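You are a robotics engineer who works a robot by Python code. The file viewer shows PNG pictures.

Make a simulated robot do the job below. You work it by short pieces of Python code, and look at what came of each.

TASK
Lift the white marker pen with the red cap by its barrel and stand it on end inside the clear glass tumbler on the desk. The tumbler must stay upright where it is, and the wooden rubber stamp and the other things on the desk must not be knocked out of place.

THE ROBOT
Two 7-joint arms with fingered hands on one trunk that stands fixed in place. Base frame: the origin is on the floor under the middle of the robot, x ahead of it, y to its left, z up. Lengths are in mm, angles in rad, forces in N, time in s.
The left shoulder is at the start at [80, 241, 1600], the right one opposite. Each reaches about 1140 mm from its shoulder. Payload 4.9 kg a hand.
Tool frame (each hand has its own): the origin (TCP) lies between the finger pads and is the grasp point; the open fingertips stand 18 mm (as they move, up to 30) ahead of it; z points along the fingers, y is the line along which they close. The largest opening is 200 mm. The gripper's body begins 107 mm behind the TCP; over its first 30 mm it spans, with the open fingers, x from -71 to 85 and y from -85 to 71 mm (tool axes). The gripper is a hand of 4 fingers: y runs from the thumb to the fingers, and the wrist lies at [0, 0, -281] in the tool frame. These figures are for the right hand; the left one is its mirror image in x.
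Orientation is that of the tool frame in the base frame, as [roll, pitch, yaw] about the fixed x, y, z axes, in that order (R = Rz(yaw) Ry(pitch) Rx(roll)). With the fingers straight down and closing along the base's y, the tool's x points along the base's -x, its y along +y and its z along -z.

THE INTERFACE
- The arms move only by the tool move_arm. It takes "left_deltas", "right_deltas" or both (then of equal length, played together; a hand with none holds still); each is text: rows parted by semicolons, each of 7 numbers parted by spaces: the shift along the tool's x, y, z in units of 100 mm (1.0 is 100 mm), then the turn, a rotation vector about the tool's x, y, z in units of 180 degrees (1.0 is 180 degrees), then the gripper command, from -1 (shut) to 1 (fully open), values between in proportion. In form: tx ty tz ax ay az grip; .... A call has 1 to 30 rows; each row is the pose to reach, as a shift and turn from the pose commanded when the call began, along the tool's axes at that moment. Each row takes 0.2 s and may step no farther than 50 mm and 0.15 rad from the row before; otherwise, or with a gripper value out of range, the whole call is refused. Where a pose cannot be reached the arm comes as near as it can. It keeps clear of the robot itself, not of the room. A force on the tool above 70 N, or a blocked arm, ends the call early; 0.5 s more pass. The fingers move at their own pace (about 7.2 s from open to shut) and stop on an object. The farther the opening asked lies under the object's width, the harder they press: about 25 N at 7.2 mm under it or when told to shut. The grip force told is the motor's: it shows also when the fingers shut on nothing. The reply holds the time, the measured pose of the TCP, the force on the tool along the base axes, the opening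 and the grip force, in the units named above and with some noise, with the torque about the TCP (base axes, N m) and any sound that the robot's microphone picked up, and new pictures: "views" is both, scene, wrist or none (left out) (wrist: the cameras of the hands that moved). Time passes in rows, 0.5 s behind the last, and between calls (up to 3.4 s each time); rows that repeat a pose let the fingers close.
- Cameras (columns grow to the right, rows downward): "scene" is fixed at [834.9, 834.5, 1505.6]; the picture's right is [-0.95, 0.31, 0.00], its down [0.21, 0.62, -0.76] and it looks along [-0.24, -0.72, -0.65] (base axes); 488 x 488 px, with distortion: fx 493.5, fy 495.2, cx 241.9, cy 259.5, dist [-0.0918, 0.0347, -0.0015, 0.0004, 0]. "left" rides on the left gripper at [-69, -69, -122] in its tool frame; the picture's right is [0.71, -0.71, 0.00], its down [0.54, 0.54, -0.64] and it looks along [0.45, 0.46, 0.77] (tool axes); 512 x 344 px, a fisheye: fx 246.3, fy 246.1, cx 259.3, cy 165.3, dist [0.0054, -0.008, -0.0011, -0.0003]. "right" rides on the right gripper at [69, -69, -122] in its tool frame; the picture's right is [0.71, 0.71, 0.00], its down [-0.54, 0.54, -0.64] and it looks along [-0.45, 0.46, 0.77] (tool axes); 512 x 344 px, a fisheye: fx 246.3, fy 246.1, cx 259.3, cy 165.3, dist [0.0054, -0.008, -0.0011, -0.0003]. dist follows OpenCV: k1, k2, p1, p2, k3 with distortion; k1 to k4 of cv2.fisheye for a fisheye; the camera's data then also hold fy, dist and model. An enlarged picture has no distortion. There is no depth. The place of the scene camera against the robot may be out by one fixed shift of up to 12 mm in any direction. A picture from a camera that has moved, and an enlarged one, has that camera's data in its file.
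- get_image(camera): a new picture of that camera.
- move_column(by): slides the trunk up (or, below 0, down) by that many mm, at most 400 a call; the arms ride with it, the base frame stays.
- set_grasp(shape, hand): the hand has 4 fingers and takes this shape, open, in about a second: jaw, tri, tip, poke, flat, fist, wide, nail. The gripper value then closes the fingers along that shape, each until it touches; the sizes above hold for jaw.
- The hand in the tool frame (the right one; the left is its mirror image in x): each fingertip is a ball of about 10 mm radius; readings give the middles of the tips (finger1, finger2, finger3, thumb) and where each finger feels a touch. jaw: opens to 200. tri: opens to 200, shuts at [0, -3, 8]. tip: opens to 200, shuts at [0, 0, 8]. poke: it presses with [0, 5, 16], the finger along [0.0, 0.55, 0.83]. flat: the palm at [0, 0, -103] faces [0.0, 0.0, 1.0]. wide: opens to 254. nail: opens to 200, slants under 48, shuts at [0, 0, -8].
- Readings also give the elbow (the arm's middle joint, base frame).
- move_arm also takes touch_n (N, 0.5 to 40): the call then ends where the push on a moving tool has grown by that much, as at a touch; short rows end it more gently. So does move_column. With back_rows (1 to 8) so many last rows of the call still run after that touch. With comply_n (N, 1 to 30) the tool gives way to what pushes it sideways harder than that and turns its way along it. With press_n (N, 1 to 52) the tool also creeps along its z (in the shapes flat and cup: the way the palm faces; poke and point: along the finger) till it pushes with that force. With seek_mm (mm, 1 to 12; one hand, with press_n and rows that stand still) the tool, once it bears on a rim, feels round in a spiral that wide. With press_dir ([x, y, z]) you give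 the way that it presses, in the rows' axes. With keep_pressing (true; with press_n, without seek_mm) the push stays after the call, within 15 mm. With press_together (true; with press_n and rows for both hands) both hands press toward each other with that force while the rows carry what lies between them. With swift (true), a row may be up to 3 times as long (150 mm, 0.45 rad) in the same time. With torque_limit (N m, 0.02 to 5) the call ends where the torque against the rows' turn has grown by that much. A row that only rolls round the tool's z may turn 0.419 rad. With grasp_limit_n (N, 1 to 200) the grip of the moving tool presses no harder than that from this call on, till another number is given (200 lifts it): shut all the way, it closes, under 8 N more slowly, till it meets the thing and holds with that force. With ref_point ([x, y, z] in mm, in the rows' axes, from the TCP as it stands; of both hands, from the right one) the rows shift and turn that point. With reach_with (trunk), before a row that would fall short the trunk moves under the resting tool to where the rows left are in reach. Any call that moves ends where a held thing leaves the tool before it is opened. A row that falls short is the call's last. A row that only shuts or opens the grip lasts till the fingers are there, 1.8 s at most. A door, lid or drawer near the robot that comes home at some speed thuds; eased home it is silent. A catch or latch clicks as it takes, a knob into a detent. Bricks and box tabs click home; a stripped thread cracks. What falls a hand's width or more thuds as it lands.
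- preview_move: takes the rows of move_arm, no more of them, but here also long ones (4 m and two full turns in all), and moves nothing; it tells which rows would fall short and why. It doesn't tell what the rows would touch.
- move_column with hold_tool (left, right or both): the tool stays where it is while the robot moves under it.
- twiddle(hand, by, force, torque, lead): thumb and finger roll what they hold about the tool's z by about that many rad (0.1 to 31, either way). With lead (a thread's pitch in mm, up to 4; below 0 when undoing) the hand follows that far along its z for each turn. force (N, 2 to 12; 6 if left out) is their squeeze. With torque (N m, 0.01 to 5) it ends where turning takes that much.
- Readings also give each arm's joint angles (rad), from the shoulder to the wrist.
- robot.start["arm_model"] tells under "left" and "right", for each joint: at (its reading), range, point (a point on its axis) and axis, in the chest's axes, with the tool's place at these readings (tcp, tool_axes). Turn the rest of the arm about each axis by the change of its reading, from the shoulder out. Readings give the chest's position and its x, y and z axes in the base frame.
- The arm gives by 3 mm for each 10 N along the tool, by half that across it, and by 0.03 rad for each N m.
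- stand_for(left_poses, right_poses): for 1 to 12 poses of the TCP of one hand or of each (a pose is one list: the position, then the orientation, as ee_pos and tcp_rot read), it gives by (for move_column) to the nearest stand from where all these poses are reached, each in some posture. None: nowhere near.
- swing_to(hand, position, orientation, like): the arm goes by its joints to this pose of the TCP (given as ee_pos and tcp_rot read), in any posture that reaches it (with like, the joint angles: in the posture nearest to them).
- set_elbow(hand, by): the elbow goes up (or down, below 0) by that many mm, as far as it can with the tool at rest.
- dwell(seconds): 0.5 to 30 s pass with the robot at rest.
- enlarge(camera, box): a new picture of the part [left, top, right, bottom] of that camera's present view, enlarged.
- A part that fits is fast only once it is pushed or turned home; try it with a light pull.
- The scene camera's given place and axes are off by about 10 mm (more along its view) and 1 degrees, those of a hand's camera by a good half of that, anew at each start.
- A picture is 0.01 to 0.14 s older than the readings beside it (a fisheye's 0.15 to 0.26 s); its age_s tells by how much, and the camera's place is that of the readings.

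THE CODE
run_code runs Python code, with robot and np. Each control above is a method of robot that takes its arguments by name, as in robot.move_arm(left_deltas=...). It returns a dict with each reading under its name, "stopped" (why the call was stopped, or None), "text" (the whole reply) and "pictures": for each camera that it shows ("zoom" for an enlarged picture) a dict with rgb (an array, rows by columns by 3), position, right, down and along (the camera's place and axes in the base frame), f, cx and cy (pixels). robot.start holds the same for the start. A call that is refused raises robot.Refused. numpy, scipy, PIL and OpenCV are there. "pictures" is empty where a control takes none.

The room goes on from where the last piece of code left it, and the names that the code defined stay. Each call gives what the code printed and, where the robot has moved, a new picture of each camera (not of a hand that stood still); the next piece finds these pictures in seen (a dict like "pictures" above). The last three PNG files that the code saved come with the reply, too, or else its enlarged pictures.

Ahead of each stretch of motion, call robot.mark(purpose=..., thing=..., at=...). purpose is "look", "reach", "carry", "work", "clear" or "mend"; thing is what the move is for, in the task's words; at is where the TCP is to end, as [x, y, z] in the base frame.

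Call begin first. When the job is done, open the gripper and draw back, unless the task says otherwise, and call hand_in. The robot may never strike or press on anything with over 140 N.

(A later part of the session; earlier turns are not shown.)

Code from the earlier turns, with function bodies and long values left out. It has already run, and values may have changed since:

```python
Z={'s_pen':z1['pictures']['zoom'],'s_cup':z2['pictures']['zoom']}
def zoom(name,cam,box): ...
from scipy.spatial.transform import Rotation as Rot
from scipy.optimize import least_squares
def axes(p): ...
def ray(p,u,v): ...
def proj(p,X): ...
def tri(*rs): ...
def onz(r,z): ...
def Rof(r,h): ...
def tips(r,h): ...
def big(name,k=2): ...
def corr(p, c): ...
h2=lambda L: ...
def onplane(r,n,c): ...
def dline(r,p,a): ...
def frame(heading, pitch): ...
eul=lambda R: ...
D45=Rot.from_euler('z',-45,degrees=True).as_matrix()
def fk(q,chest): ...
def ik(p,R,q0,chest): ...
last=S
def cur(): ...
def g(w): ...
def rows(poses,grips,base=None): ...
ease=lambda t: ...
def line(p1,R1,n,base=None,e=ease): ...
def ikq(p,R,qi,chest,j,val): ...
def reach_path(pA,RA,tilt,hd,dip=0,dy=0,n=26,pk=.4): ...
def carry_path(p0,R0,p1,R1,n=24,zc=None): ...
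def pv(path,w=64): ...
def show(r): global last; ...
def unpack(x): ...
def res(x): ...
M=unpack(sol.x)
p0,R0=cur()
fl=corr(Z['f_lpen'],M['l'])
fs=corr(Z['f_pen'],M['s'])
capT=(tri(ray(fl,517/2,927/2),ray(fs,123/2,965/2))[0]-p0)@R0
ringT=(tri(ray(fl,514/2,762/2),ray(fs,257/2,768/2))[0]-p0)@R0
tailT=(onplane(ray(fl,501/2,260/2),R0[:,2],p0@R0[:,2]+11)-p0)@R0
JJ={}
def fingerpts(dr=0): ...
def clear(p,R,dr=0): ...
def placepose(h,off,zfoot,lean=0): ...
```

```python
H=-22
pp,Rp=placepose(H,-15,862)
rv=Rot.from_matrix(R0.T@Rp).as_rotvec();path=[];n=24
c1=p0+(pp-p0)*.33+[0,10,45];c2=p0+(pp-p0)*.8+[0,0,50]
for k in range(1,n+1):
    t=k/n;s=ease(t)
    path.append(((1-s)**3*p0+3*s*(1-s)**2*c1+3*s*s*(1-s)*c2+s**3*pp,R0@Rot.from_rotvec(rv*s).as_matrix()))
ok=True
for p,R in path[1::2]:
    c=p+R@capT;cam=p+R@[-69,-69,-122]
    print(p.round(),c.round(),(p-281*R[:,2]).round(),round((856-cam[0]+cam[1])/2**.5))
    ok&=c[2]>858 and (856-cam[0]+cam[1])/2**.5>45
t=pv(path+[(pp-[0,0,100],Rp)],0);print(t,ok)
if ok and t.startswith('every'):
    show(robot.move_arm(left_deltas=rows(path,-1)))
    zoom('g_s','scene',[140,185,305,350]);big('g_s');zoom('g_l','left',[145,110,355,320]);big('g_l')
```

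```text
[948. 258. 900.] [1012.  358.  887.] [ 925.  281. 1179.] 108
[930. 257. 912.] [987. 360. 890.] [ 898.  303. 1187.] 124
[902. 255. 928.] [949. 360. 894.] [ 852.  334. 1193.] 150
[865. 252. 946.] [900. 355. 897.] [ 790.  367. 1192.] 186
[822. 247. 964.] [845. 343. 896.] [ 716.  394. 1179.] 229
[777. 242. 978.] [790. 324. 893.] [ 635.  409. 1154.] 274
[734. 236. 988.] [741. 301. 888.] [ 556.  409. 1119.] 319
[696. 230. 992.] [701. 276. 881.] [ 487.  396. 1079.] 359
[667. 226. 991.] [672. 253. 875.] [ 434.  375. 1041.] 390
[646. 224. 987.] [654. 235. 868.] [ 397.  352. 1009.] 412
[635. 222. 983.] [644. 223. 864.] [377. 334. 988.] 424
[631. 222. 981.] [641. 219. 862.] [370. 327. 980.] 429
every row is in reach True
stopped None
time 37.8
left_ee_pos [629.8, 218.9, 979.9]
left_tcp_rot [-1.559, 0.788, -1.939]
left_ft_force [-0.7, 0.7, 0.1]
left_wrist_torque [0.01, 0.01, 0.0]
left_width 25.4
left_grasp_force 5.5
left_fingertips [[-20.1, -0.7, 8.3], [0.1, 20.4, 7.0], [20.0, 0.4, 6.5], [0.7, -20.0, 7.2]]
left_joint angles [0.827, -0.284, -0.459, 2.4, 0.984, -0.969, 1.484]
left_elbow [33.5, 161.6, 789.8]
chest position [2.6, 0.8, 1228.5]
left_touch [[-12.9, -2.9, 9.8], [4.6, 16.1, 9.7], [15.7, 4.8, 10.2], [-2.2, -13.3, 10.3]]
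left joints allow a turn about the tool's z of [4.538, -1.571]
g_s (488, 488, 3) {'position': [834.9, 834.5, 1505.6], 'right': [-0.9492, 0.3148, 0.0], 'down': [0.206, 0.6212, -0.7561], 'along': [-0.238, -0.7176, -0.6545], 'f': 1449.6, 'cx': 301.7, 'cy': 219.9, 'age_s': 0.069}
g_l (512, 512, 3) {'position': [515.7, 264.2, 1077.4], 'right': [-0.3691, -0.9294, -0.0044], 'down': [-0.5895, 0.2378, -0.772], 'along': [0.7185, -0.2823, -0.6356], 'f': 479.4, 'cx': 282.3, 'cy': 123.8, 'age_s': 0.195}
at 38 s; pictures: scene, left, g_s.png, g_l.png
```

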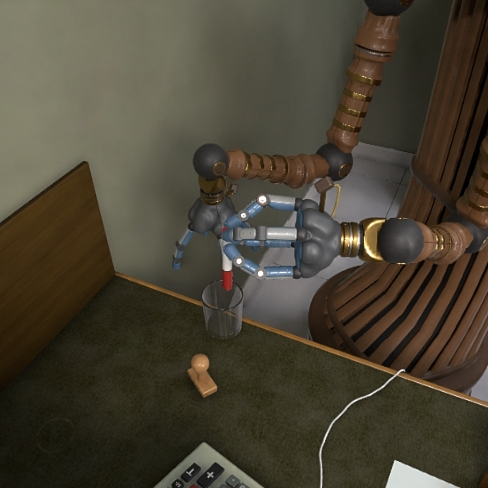

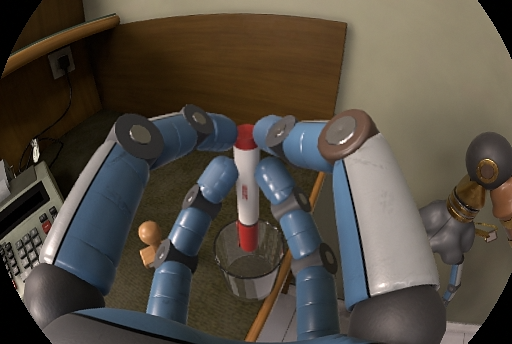

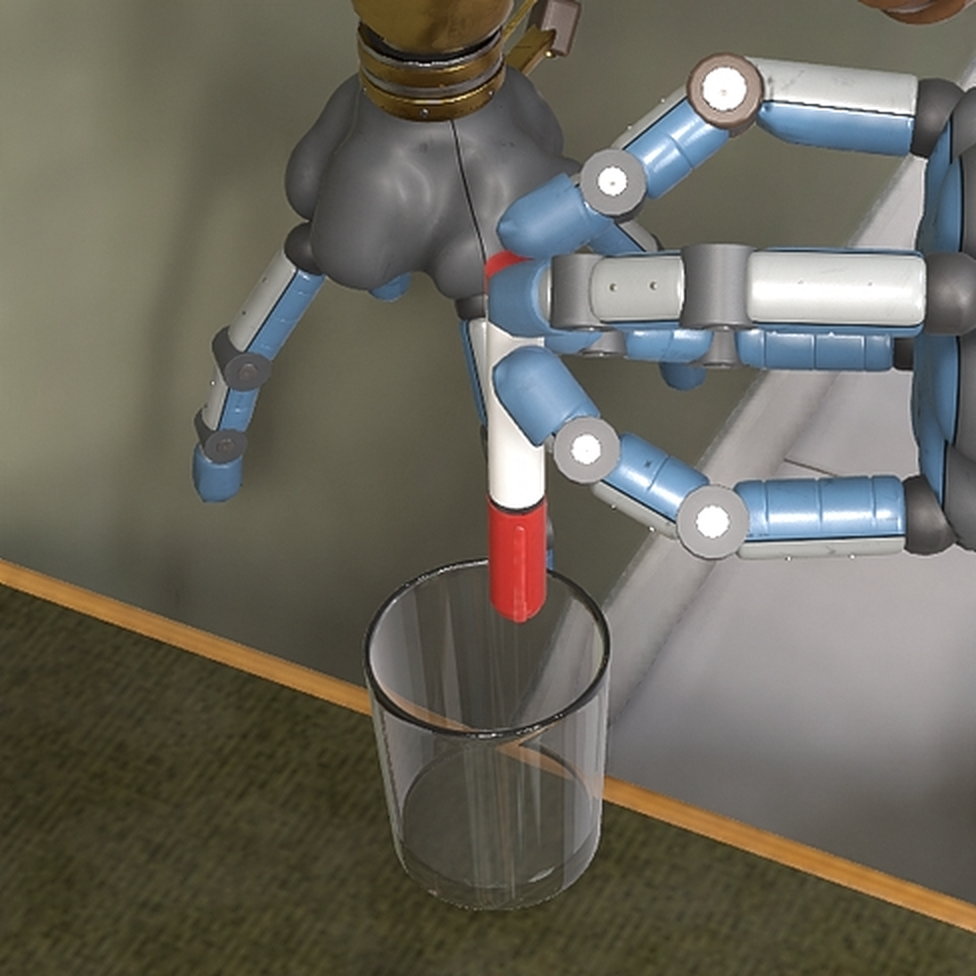

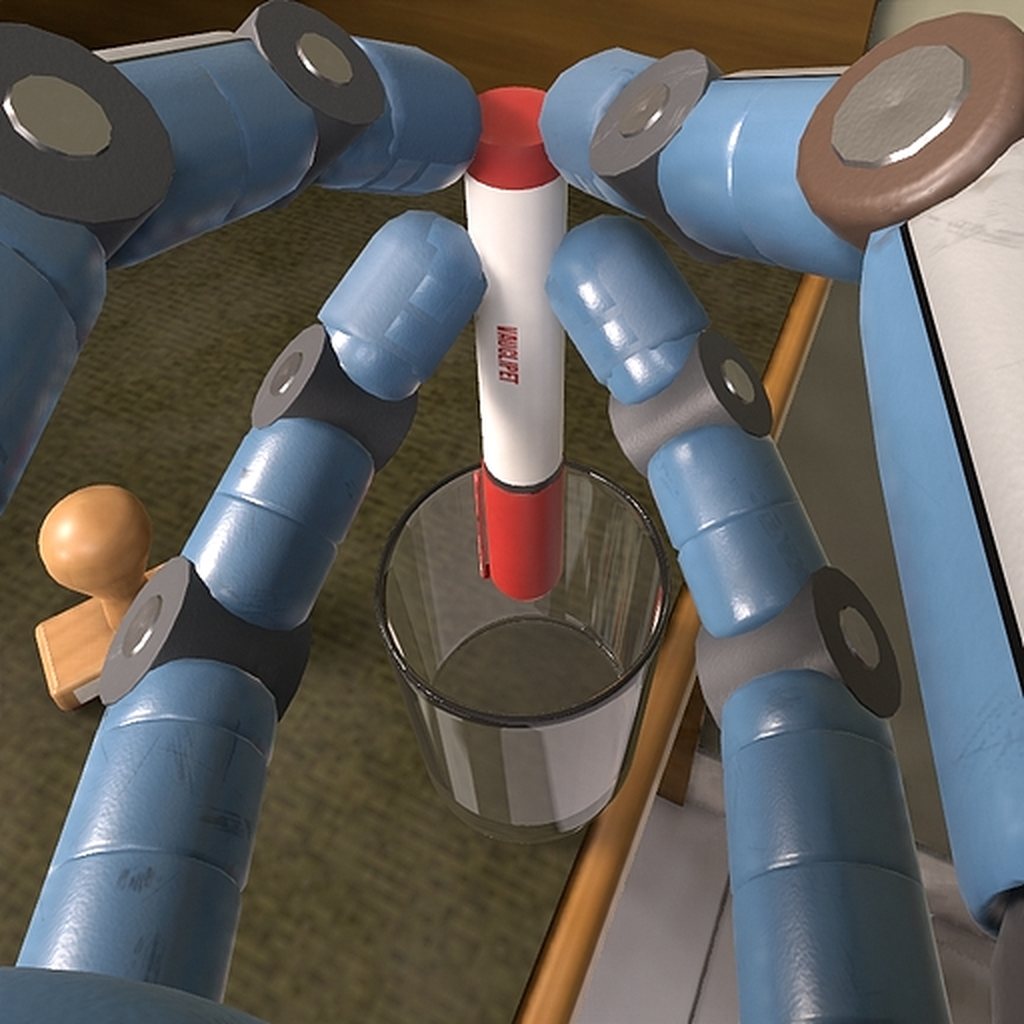

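```python
p0,R0=cur();gs=corr(Z['g_s'],M['s']);gl=corr(Z['g_l'],M['l'])
rimS=h2([(367,657),(385,602),(445,567),(560,573),(607,635),(590,690),(545,725),(485,737),(420,724),(380,692)])
rimL=h2([(381,595),(395,535),(440,482),(480,465),(570,466),(625,497),(660,550),(667,600),(650,655),(590,708),(525,722),(460,711),(405,665)])
def rr(x): return [np.linalg.norm(onz(ray(c,*uv),x[2])[:2]-x[:2])-x[3] for c,L in ((gs,rimS),(gl,rimL)) for uv in L]
s_=least_squares(rr,[655,213,842,39]);print('rim',s_.x,np.abs(s_.fun).max())
def planen(c,a,b):
    n_=np.cross(ray(c,*h2([a])[0])[1],ray(c,*h2([b])[0])[1]);return n_/np.linalg.norm(n_)
u=np.cross(planen(gs,(515,330),(517.5,590)),planen(gl,(516.5,190),(525.5,560)));u/=np.linalg.norm(u);print('axis',u,R0@(capT-tailT)/134.15)
cp=tri(ray(gs,*h2([(517.5,603)])[0]),ray(gl,*h2([(526,579)])[0]));print('cap',cp,p0+R0@capT)
print('ring',tri(ray(gs,*h2([(517,493)])[0]),ray(gl,*h2([(523,467)])[0])))
print('floor',tri(ray(gs,*h2([(497,815)])[0]),(s_.x[:3],np.array([0,0,1.]))))
```

```text
rim [655.657 212.805 843.266  38.684] 1.7007883142625388
axis [-0.028 -0.003  1.   ] [ 0.005 -0.004 -1.   ]
cap (array([644.809, 215.188, 860.614]), [0.0, 0.0]) [641.151 215.967 861.247]
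ring (array([643.123, 215.109, 907.099]), [0.3, 0.3])
floor (array([655.237, 212.919, 760.683]), [0.4, 0.4])
at 38 s; pictures: none, as the robot has not moved
```

```python
M['cup']=s_.x[:2].copy()
capT=(cp[0]-p0)@R0;tailT=(cp[0]+134*u-p0)@R0;print(capT,tailT)
p1,R1=placepose(H,-16,769.5);print(p1,clear(p1,R1),clear(p1,R1,7))
assert clear(p1,R1)>4
path=line(p1,R1,10);t=pv(path,0);print(t)
if t.startswith('every'):
    show(robot.move_arm(left_deltas=rows(path,-1)))
    zoom('h_s','scene',[180,245,285,350]);big('h_s');zoom('h_l','left',[145,110,355,320]);big('h_l')
```

```text
[83.199 85.678 14.329] [-10.568 -10.022  12.092]
[629.187 222.924 889.149] 8.114621651700162 5.804473336744939
every row is in reach
stopped None
time 40.2
left_ee_pos [627.5, 224.5, 890.3]
left_tcp_rot [-1.602, 0.784, -1.983]
left_ft_force [0.5, 0.3, 0.3]
left_wrist_torque [0.02, 0.0, 0.02]
left_width 25.0
left_grasp_force 5.8
left_fingertips [[-20.1, -0.7, 8.3], [0.1, 20.4, 7.0], [20.0, 0.4, 6.5], [0.7, -20.0, 7.2]]
left_joint angles [0.805, -0.353, -0.38, 2.244, 1.141, -0.935, 1.23]
left_elbow [7.4, 144.9, 797.8]
chest position [2.5, 0.7, 1228.5]
left_touch [[-12.9, -3.0, 9.5], [5.7, 16.0, 9.6], [15.7, 4.7, 9.6], [-2.0, -13.1, 10.1]]
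left joints allow a turn about the tool's z of [4.363, -2.094]
h_s (488, 488, 3) {'position': [834.9, 834.5, 1505.6], 'right': [-0.9492, 0.3148, 0.0], 'down': [0.206, 0.6212, -0.7561], 'along': [-0.238, -0.7176, -0.6545], 'f': 2283.0, 'cx': 287.9, 'cy': 67.6, 'age_s': 0.122}
h_l (512, 512, 3) {'position': [517.7, 269.8, 990.6], 'right': [-0.3799, -0.925, 0.0017], 'down': [-0.6102, 0.2492, -0.7521], 'along': [0.6952, -0.2868, -0.6591], 'f': 479.4, 'cx': 282.3, 'cy': 123.8, 'age_s': 0.181}
at 40 s; pictures: scene, left, h_s.png, h_l.png
```

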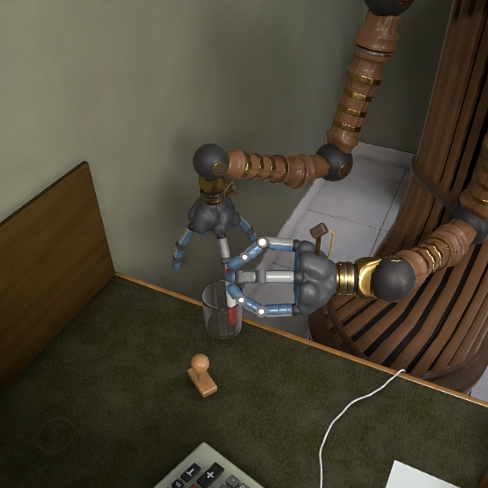

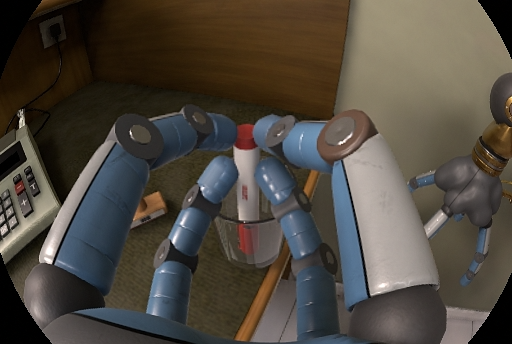

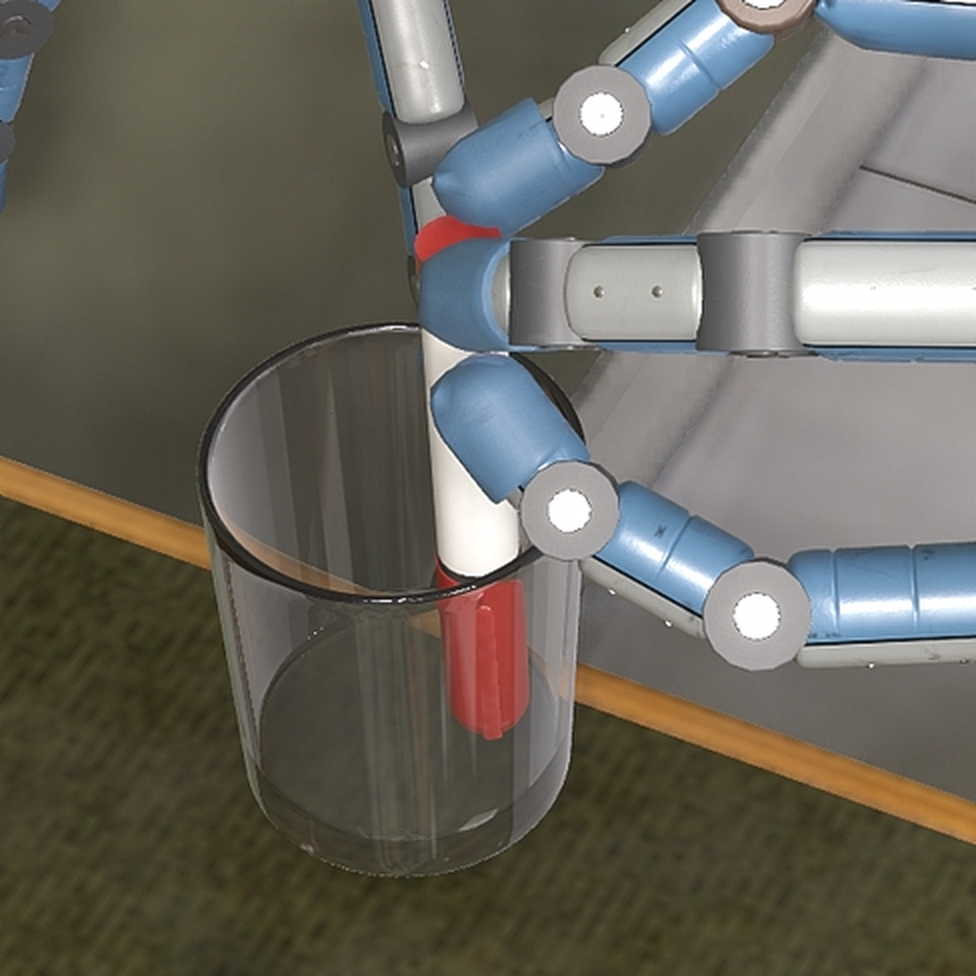

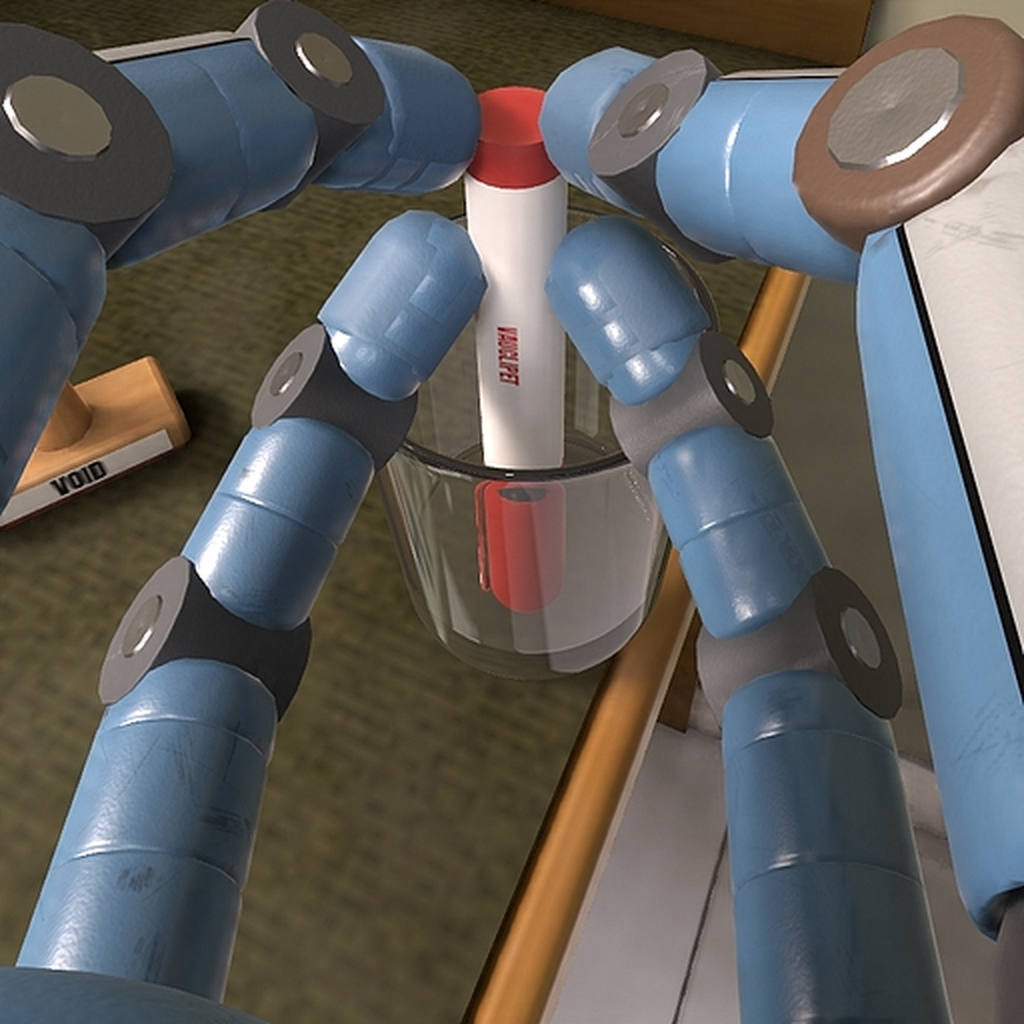

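```python
p0,R0=cur();hs=corr(Z['h_s'],M['s']);hl=corr(Z['h_l'],M['l']);rh=lambda c,u_,v_:ray(c,*h2([(u_,v_)])[0])
u=np.cross(planen(hs,(458,250),(477,540)),planen(hl,(516.5,190),(523,440)));u/=np.linalg.norm(u);print('axis',u)
tl=tri(rh(hs,458,247),rh(hl,515,116));print('tail',tl,'foot',tl[0]-134*u,p0+R0@capT,np.linalg.norm((tl[0]-134*u)[:2]-M['cup']))
print('dip face',tri(rh(hs,570,511),rh(hl,286,373)),p0+R0@[-12,JJ['dip'][1],JJ['dip'][2]])
for d in (0,4,6,8,10): print(d,clear(p0-[0,0,d],R0),clear(p0-[0,0,d],R0,7),clear(p0-[0,0,d],R0,14))
```

```text
axis [ 0.015 -0.011  1.   ]
tail (array([641.164, 219.208, 903.248]), [0.4, 0.4]) foot [639.124 220.704 769.272] [638.924 221.548 770.596] 18.322694660232937
dip face (array([633.704, 262.037, 868.723]), [0.4, 0.4]) [628.408 264.395 870.273]
0 10.656838017311483 8.30244123532753 5.974324181885095
4 7.262835210481645 4.883198947163997 2.5349756160890795
6 5.581968878168469 3.1801122001124007 0.8105239275204674
8 3.868837658190719 1.4651798755398087 -0.9029805314027914
10 2.194367731194715 -0.2394691347553497 -2.619268790853585
at 40 s; pictures: none, as the robot has not moved
```

```python
w=np.cross(u,[0,0,1]);R1=Rot.from_rotvec(w*.6).as_matrix()@R0
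path=[(p0-[0,0,d],R1) for d in (2,4,5.5,6.5,7.2,7.9,8.5)]
show(robot.move_arm(left_deltas=rows(path,-1),touch_n=1.5))
zoom('i_s','scene',[180,245,285,350]);big('i_s');zoom('i_l','left',[145,110,355,320]);big('i_l')
```

```text
stopped stopped in row 7 (left hand): the force on the tool changed by as much as was asked; the commanded pose now lies on the row's line, as far along as the tool got
time 42.6
left_ee_pos [627.7, 224.6, 883.6]
left_tcp_rot [-1.582, 0.779, -1.968]
left_ft_force [0.6, 0.2, -0.4]
left_wrist_torque [0.02, 0.02, -0.04]
left_width 24.7
left_grasp_force 5.7
left_fingertips [[-20.1, -0.7, 8.3], [0.1, 20.4, 7.0], [20.0, 0.4, 6.5], [0.7, -20.0, 7.2]]
left_joint angles [0.705, -0.347, -0.305, 2.224, 1.182, -0.888, 1.213]
left_elbow [2.3, 156.3, 795.4]
chest position [2.5, 0.8, 1228.9]
left_touch [[-14.6, -2.6, 9.9], [5.1, 16.3, 8.4], [15.7, 4.5, 10.7], [-1.6, -14.0, 10.0]]
left joints allow a turn about the tool's z of [1.92, -1.047]
stopped in row 7 (left hand) the force on the tool changed by as much as was asked; the commanded pose now lies on the row's line, as far along as the tool got
i_s (488, 488, 3) {'position': [834.9, 834.5, 1505.6], 'right': [-0.9492, 0.3148, 0.0], 'down': [0.206, 0.6212, -0.7561], 'along': [-0.238, -0.7176, -0.6545], 'f': 2283.0, 'cx': 287.9, 'cy': 67.6, 'age_s': 0.088}
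i_l (512, 512, 3) {'position': [516.9, 268.6, 982.0], 'right': [-0.3794, -0.9252, 0.0064], 'down': [-0.603, 0.2421, -0.7601], 'along': [0.7017, -0.2922, -0.6498], 'f': 479.4, 'cx': 282.3, 'cy': 123.8, 'age_s': 0.181}
at 43 s; pictures: scene, left, i_s.png, i_l.png
```

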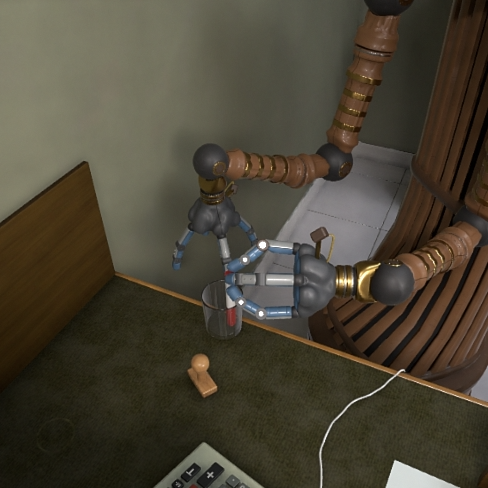

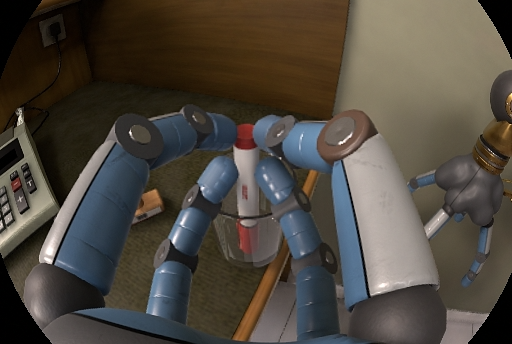

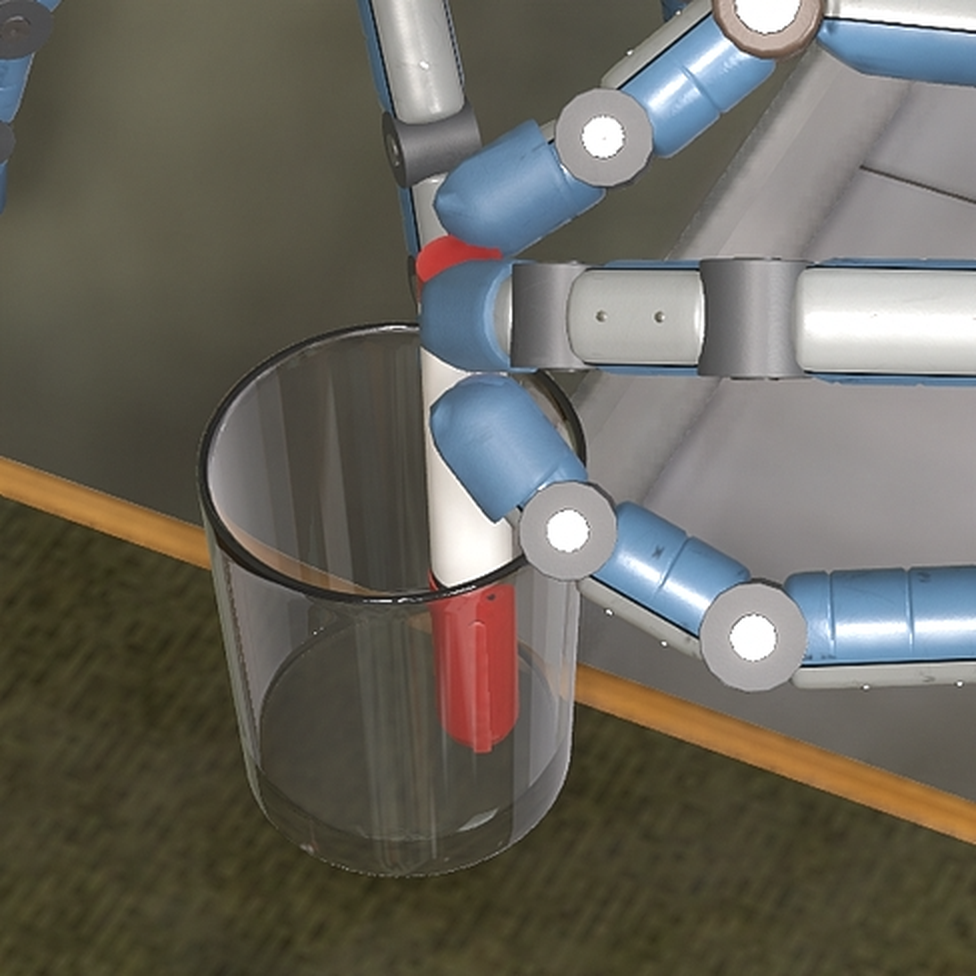

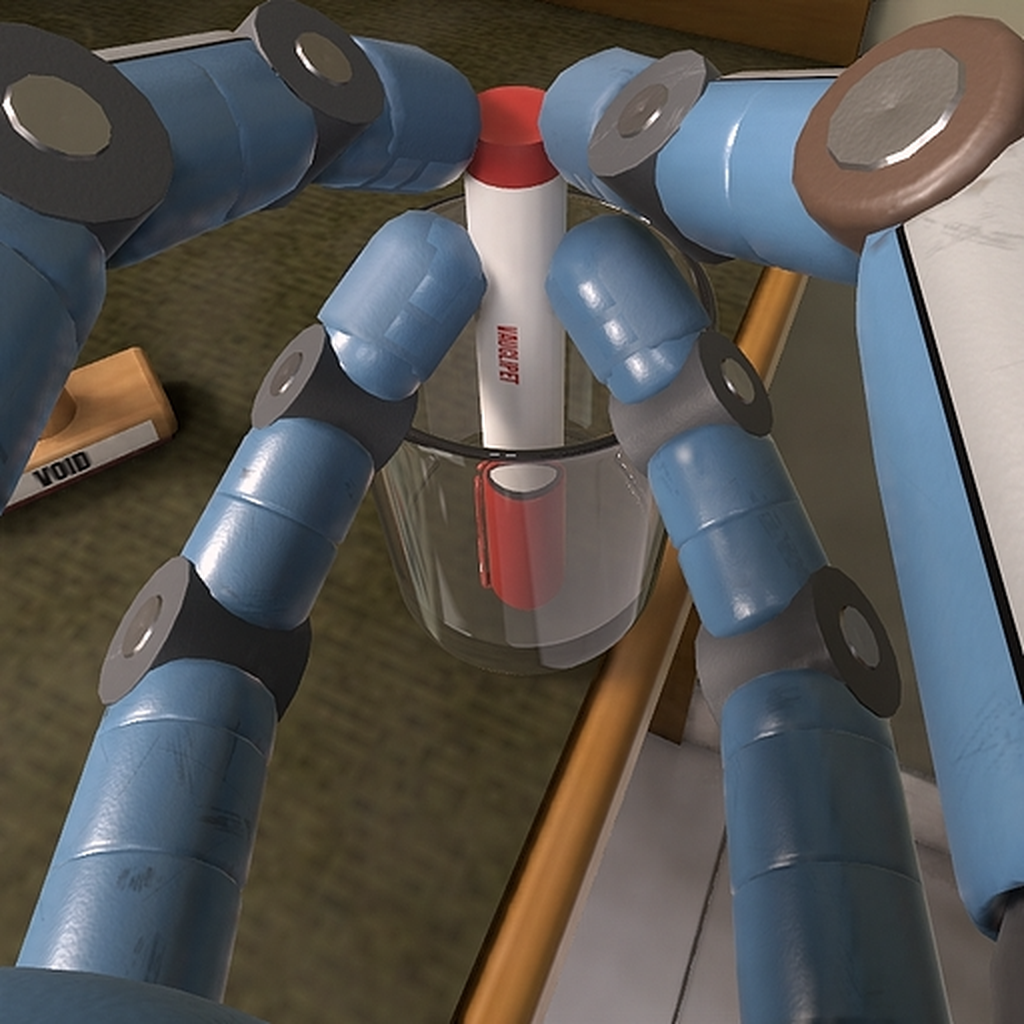

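```python
p0,R0=cur();back=-R0[:,2]
pe=p0+back*120+[0,0,70]
robot.mark(purpose='clear',thing='white marker pen with the red cap',at=pe.round(1).tolist())
path=[(p0,R0),(p0+[0,0,2],R0),(p0+[0,0,4.5],R0)]
path+=line(pe,R0,9,base=path[-1])
print(pv(path,48))
show(robot.move_arm(left_deltas=rows(path,[g(37),g(43)]+[g(48)]*10)))
print(last['text'][-400:])
zoom('j_s','scene',[165,265,285,405]);big('j_s');zoom('j_s2','scene',[180,245,285,350]);big('j_s2');zoom('j_l','left',[175,70,335,230]);big('j_l')
```

```text
left hand would fall short: row 5, 6, 7, 8, 9, 10, 11, 12 (row 5: the arm would meet the robot's body; short by 14.0 mm and 0.0 rad; another posture of the arm reaches the last pose; with reach_with t
stopped None
time 44.6
left_ee_pos [625.9, 226.0, 889.7]
left_tcp_rot [-1.582, 0.779, -1.968]
left_ft_force [0.3, 0.4, 0.4]
left_wrist_torque [0.0, -0.04, -0.01]
left_width 46.9
left_grasp_force 0.0
left_fingertips [[-33.0, 0.0, 8.1], [-0.1, 33.4, 7.9], [34.1, 0.1, 7.9], [0.0, -33.7, 8.0]]
left_joint angles [0.668, -0.346, -0.272, 2.241, 1.176, -0.885, 1.237]
left_elbow [-0.4, 164.6, 798.4]
chest position [3.4, 0.0, 1231.8]
left hand out of reach, approached as far as the arm can row 5 (row 5: the arm would meet the robot's body; short by 13.0 mm and 0.0 rad)
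left joints allow a turn about the tool's z of [0.524, -0.175]
2, 7.7], [0.5, 109.5, 8.0], [-108.4, 0.0, 8.3], [0.2, -110.1, 7.7]]
right_joint angles: [-0.182, 0.169, -0.073, 1.829, 0.012, -1.998, -1.312]
right_elbow: [191.6, -217.7, 796.1]
left joints allow a turn about the tool's z of: [0.524, -0.175]
trunk travel left (down, up): [-249.0, 591.0]
chest position: [3.4, 0.0, 1231.8]
chest axes: [[1.0, 0.0, -0.0023], [0.0, 1.0, -0.0003], [0.0023, 0.0003, 1.0]]
j_s (488, 488, 3) {'position': [834.9, 834.5, 1505.6], 'right': [-0.9492, 0.3148, 0.0], 'down': [0.206, 0.6212, -0.7561], 'along': [-0.238, -0.7176, -0.6545], 'f': 1705.8, 'cx': 303.1, 'cy': -19.1, 'age_s': 0.085}
j_s2 (488, 488, 3) {'position': [834.9, 834.5, 1505.6], 'right': [-0.9492, 0.3148, 0.0], 'down': [0.206, 0.6212, -0.7561], 'along': [-0.238, -0.7176, -0.6545], 'f': 2283.0, 'cx': 287.9, 'cy': 67.6, 'age_s': 0.085}
j_l (512, 512, 3) {'position': [513.8, 271.8, 988.6], 'right': [-0.3778, -0.9259, 0.0082], 'down': [-0.6045, 0.2399, -0.7596], 'along': [0.7013, -0.292, -0.6503], 'f': 720.3, 'cx': 270.5, 'cy': 308.0, 'age_s': 0.211}
at 45 s; pictures: scene, left, j_s.png, j_s2.png, j_l.png
```

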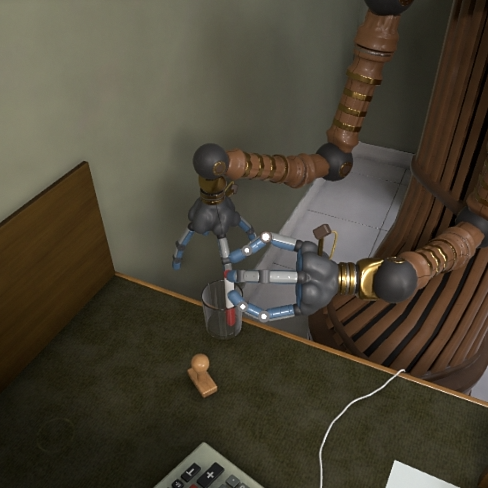

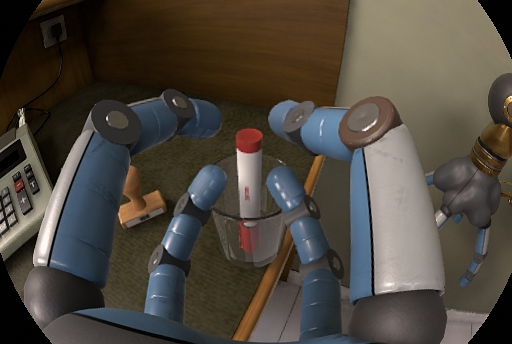

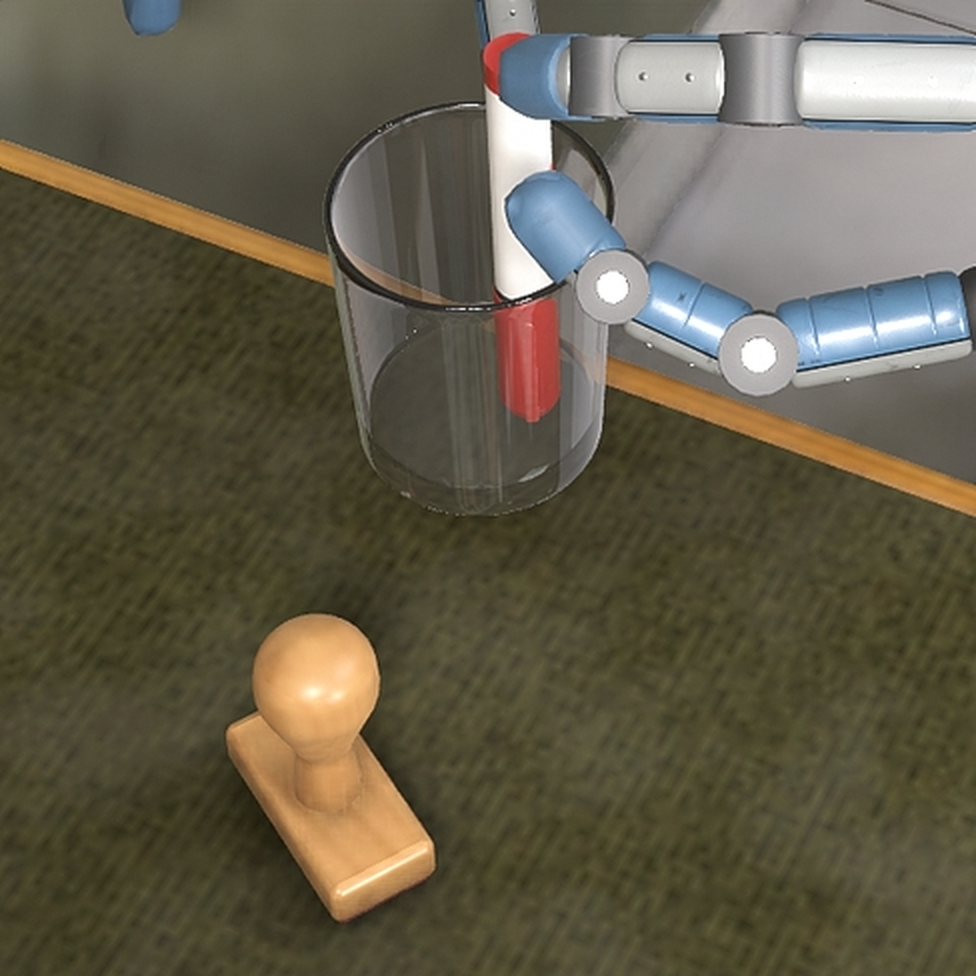

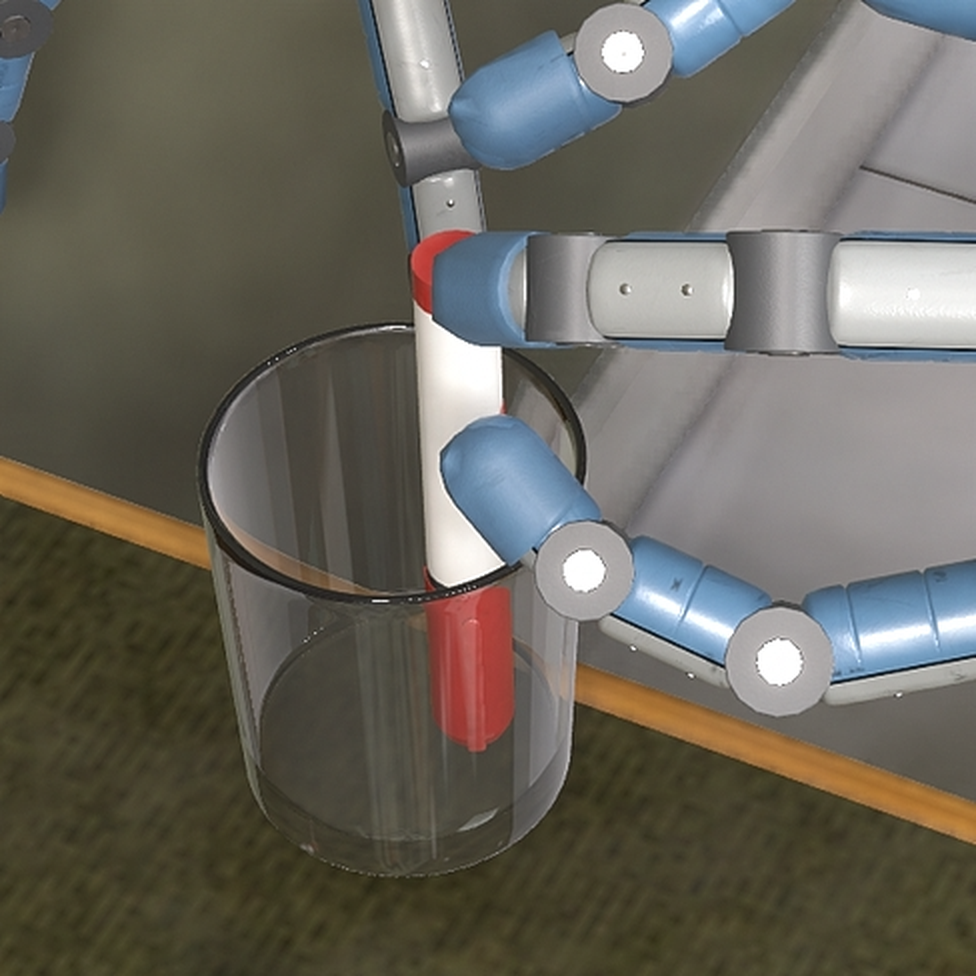

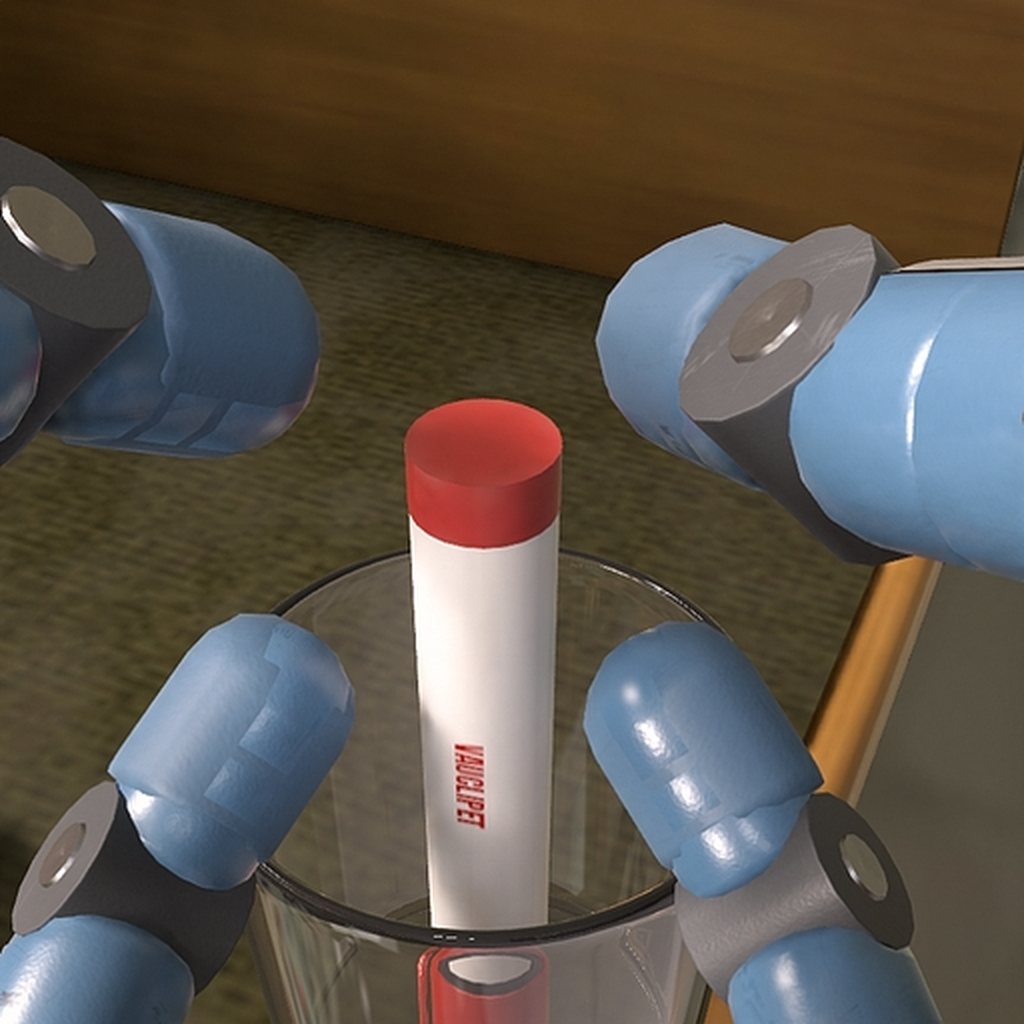

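```python
p0,R0=cur();pe=p0+[0,0,160]
path=line(pe,R0,12);t=pv(path,100);print(t)
robot.mark(purpose='clear',thing='white marker pen with the red cap',at=pe.round(1).tolist())
if t.startswith('every'):
    show(robot.move_arm(left_deltas=rows(path,[g(48)]+[g(110)]*11)))
else:
    show(robot.move_column(by=160))
zoom('k_s','scene',[155,255,305,405]);big('k_s');zoom('k_l','left',[175,180,335,340]);big('k_l')
```

```text
every row is in reach
stopped None
time 47.2
left_ee_pos [625.1, 225.6, 1049.4]
left_tcp_rot [-1.583, 0.779, -1.968]
left_ft_force [0.2, -0.3, 0.2]
left_wrist_torque [-0.02, -0.02, -0.01]
left_width 108.2
left_grasp_force 0.1
left_fingertips [[-64.6, -0.2, 7.5], [-0.2, 64.3, 8.0], [63.8, 0.0, 8.6], [0.7, -63.7, 9.1]]
left_joint angles [0.66, -0.136, -0.326, 2.512, 0.862, -1.061, 1.778]
left_elbow [72.1, 216.7, 783.1]
chest position [3.3, 0.7, 1231.6]
left joints allow a turn about the tool's z of [4.712, -1.222]
k_s (488, 488, 3) {'position': [834.9, 834.5, 1505.6], 'right': [-0.9492, 0.3148, 0.0], 'down': [0.206, 0.6212, -0.7561], 'along': [-0.238, -0.7176, -0.6545], 'f': 1587.9, 'cx': 282.7, 'cy': 15.1, 'age_s': 0.111}
k_l (512, 512, 3) {'position': [513.8, 273.0, 1148.8], 'right': [-0.3806, -0.9247, 0.0072], 'down': [-0.6036, 0.2426, -0.7596], 'along': [0.7006, -0.2934, -0.6504], 'f': 605.5, 'cx': 270.6, 'cy': -36.5, 'age_s': 0.204}
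at 47 s; pictures: scene, left, k_s.png, k_l.png
```

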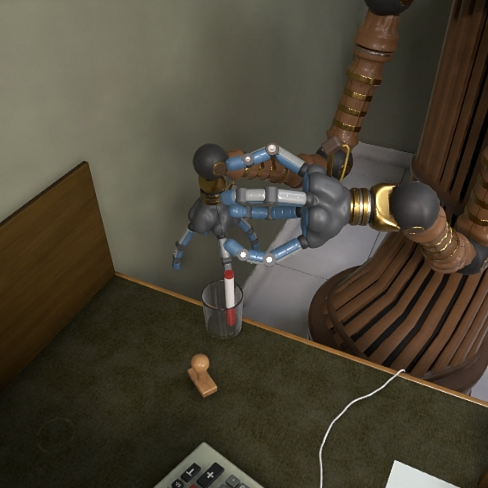

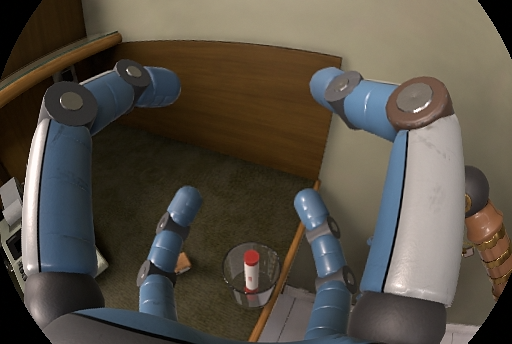

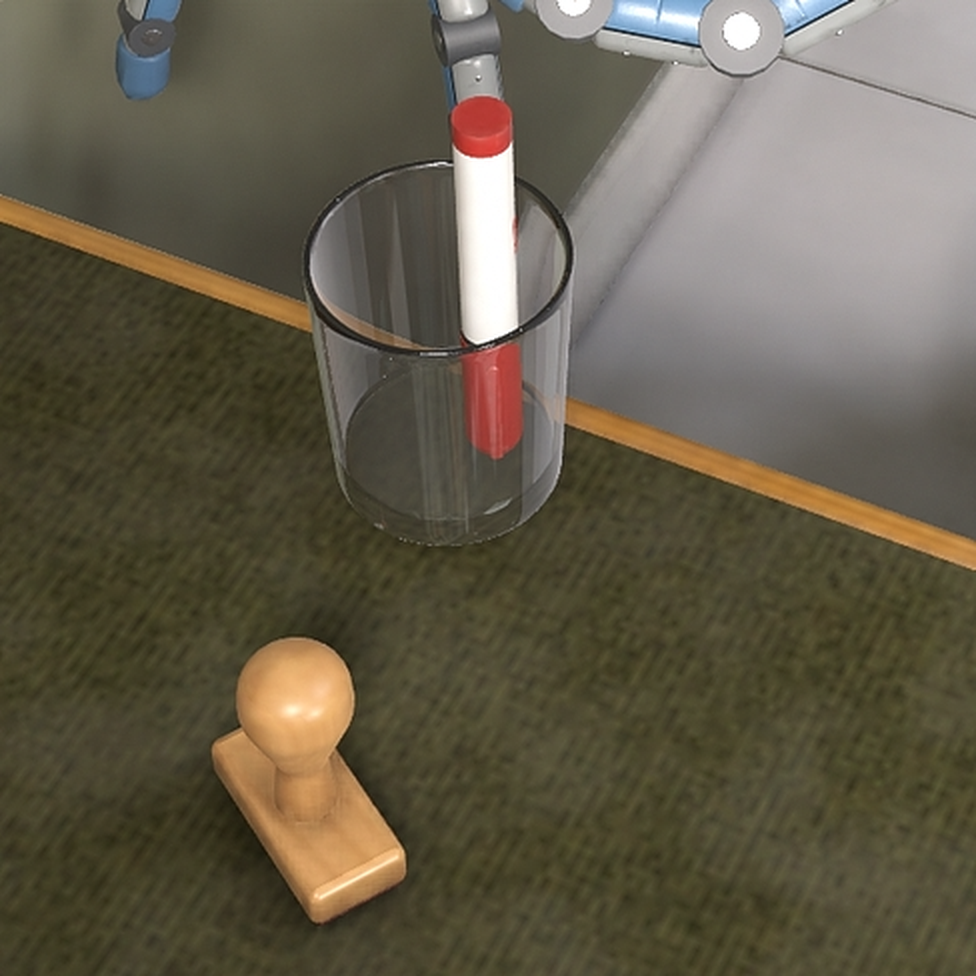

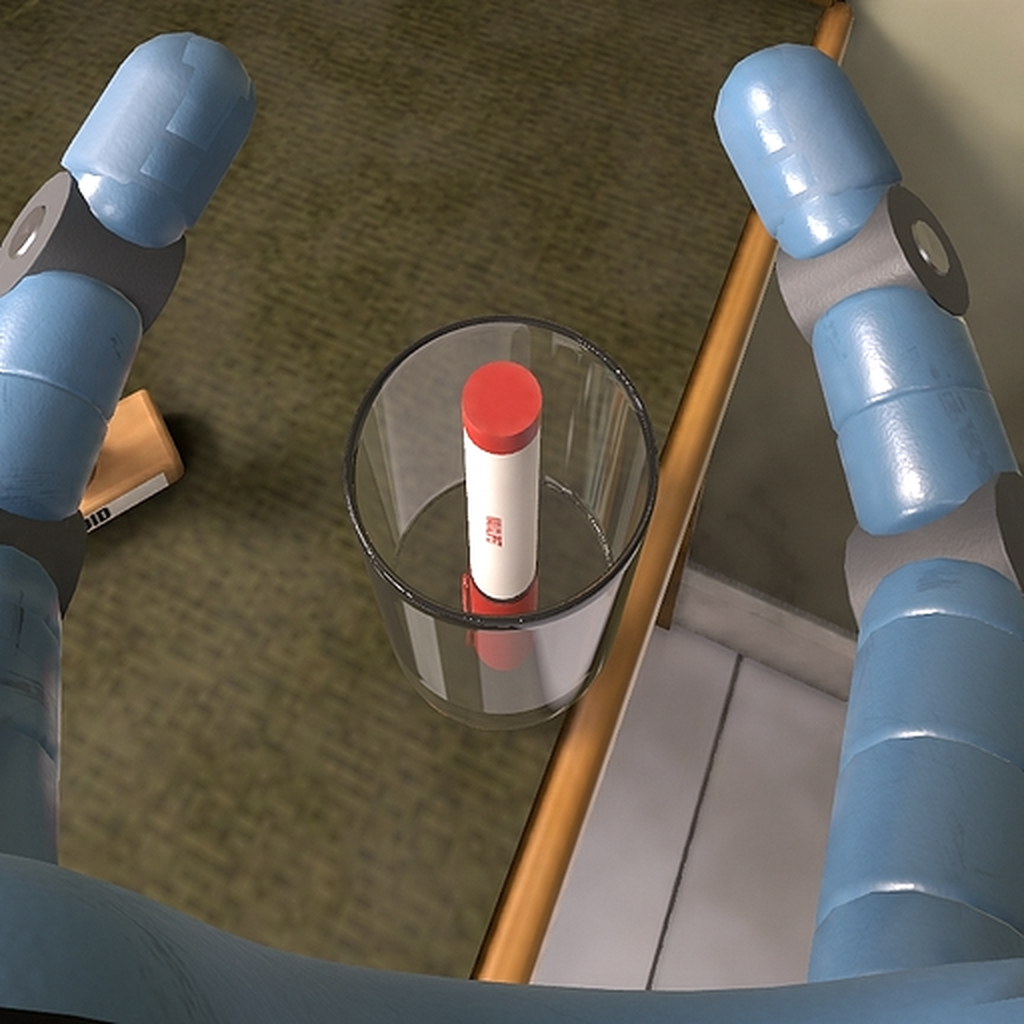

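Request:
hand_in()

```text
Handed in.
```

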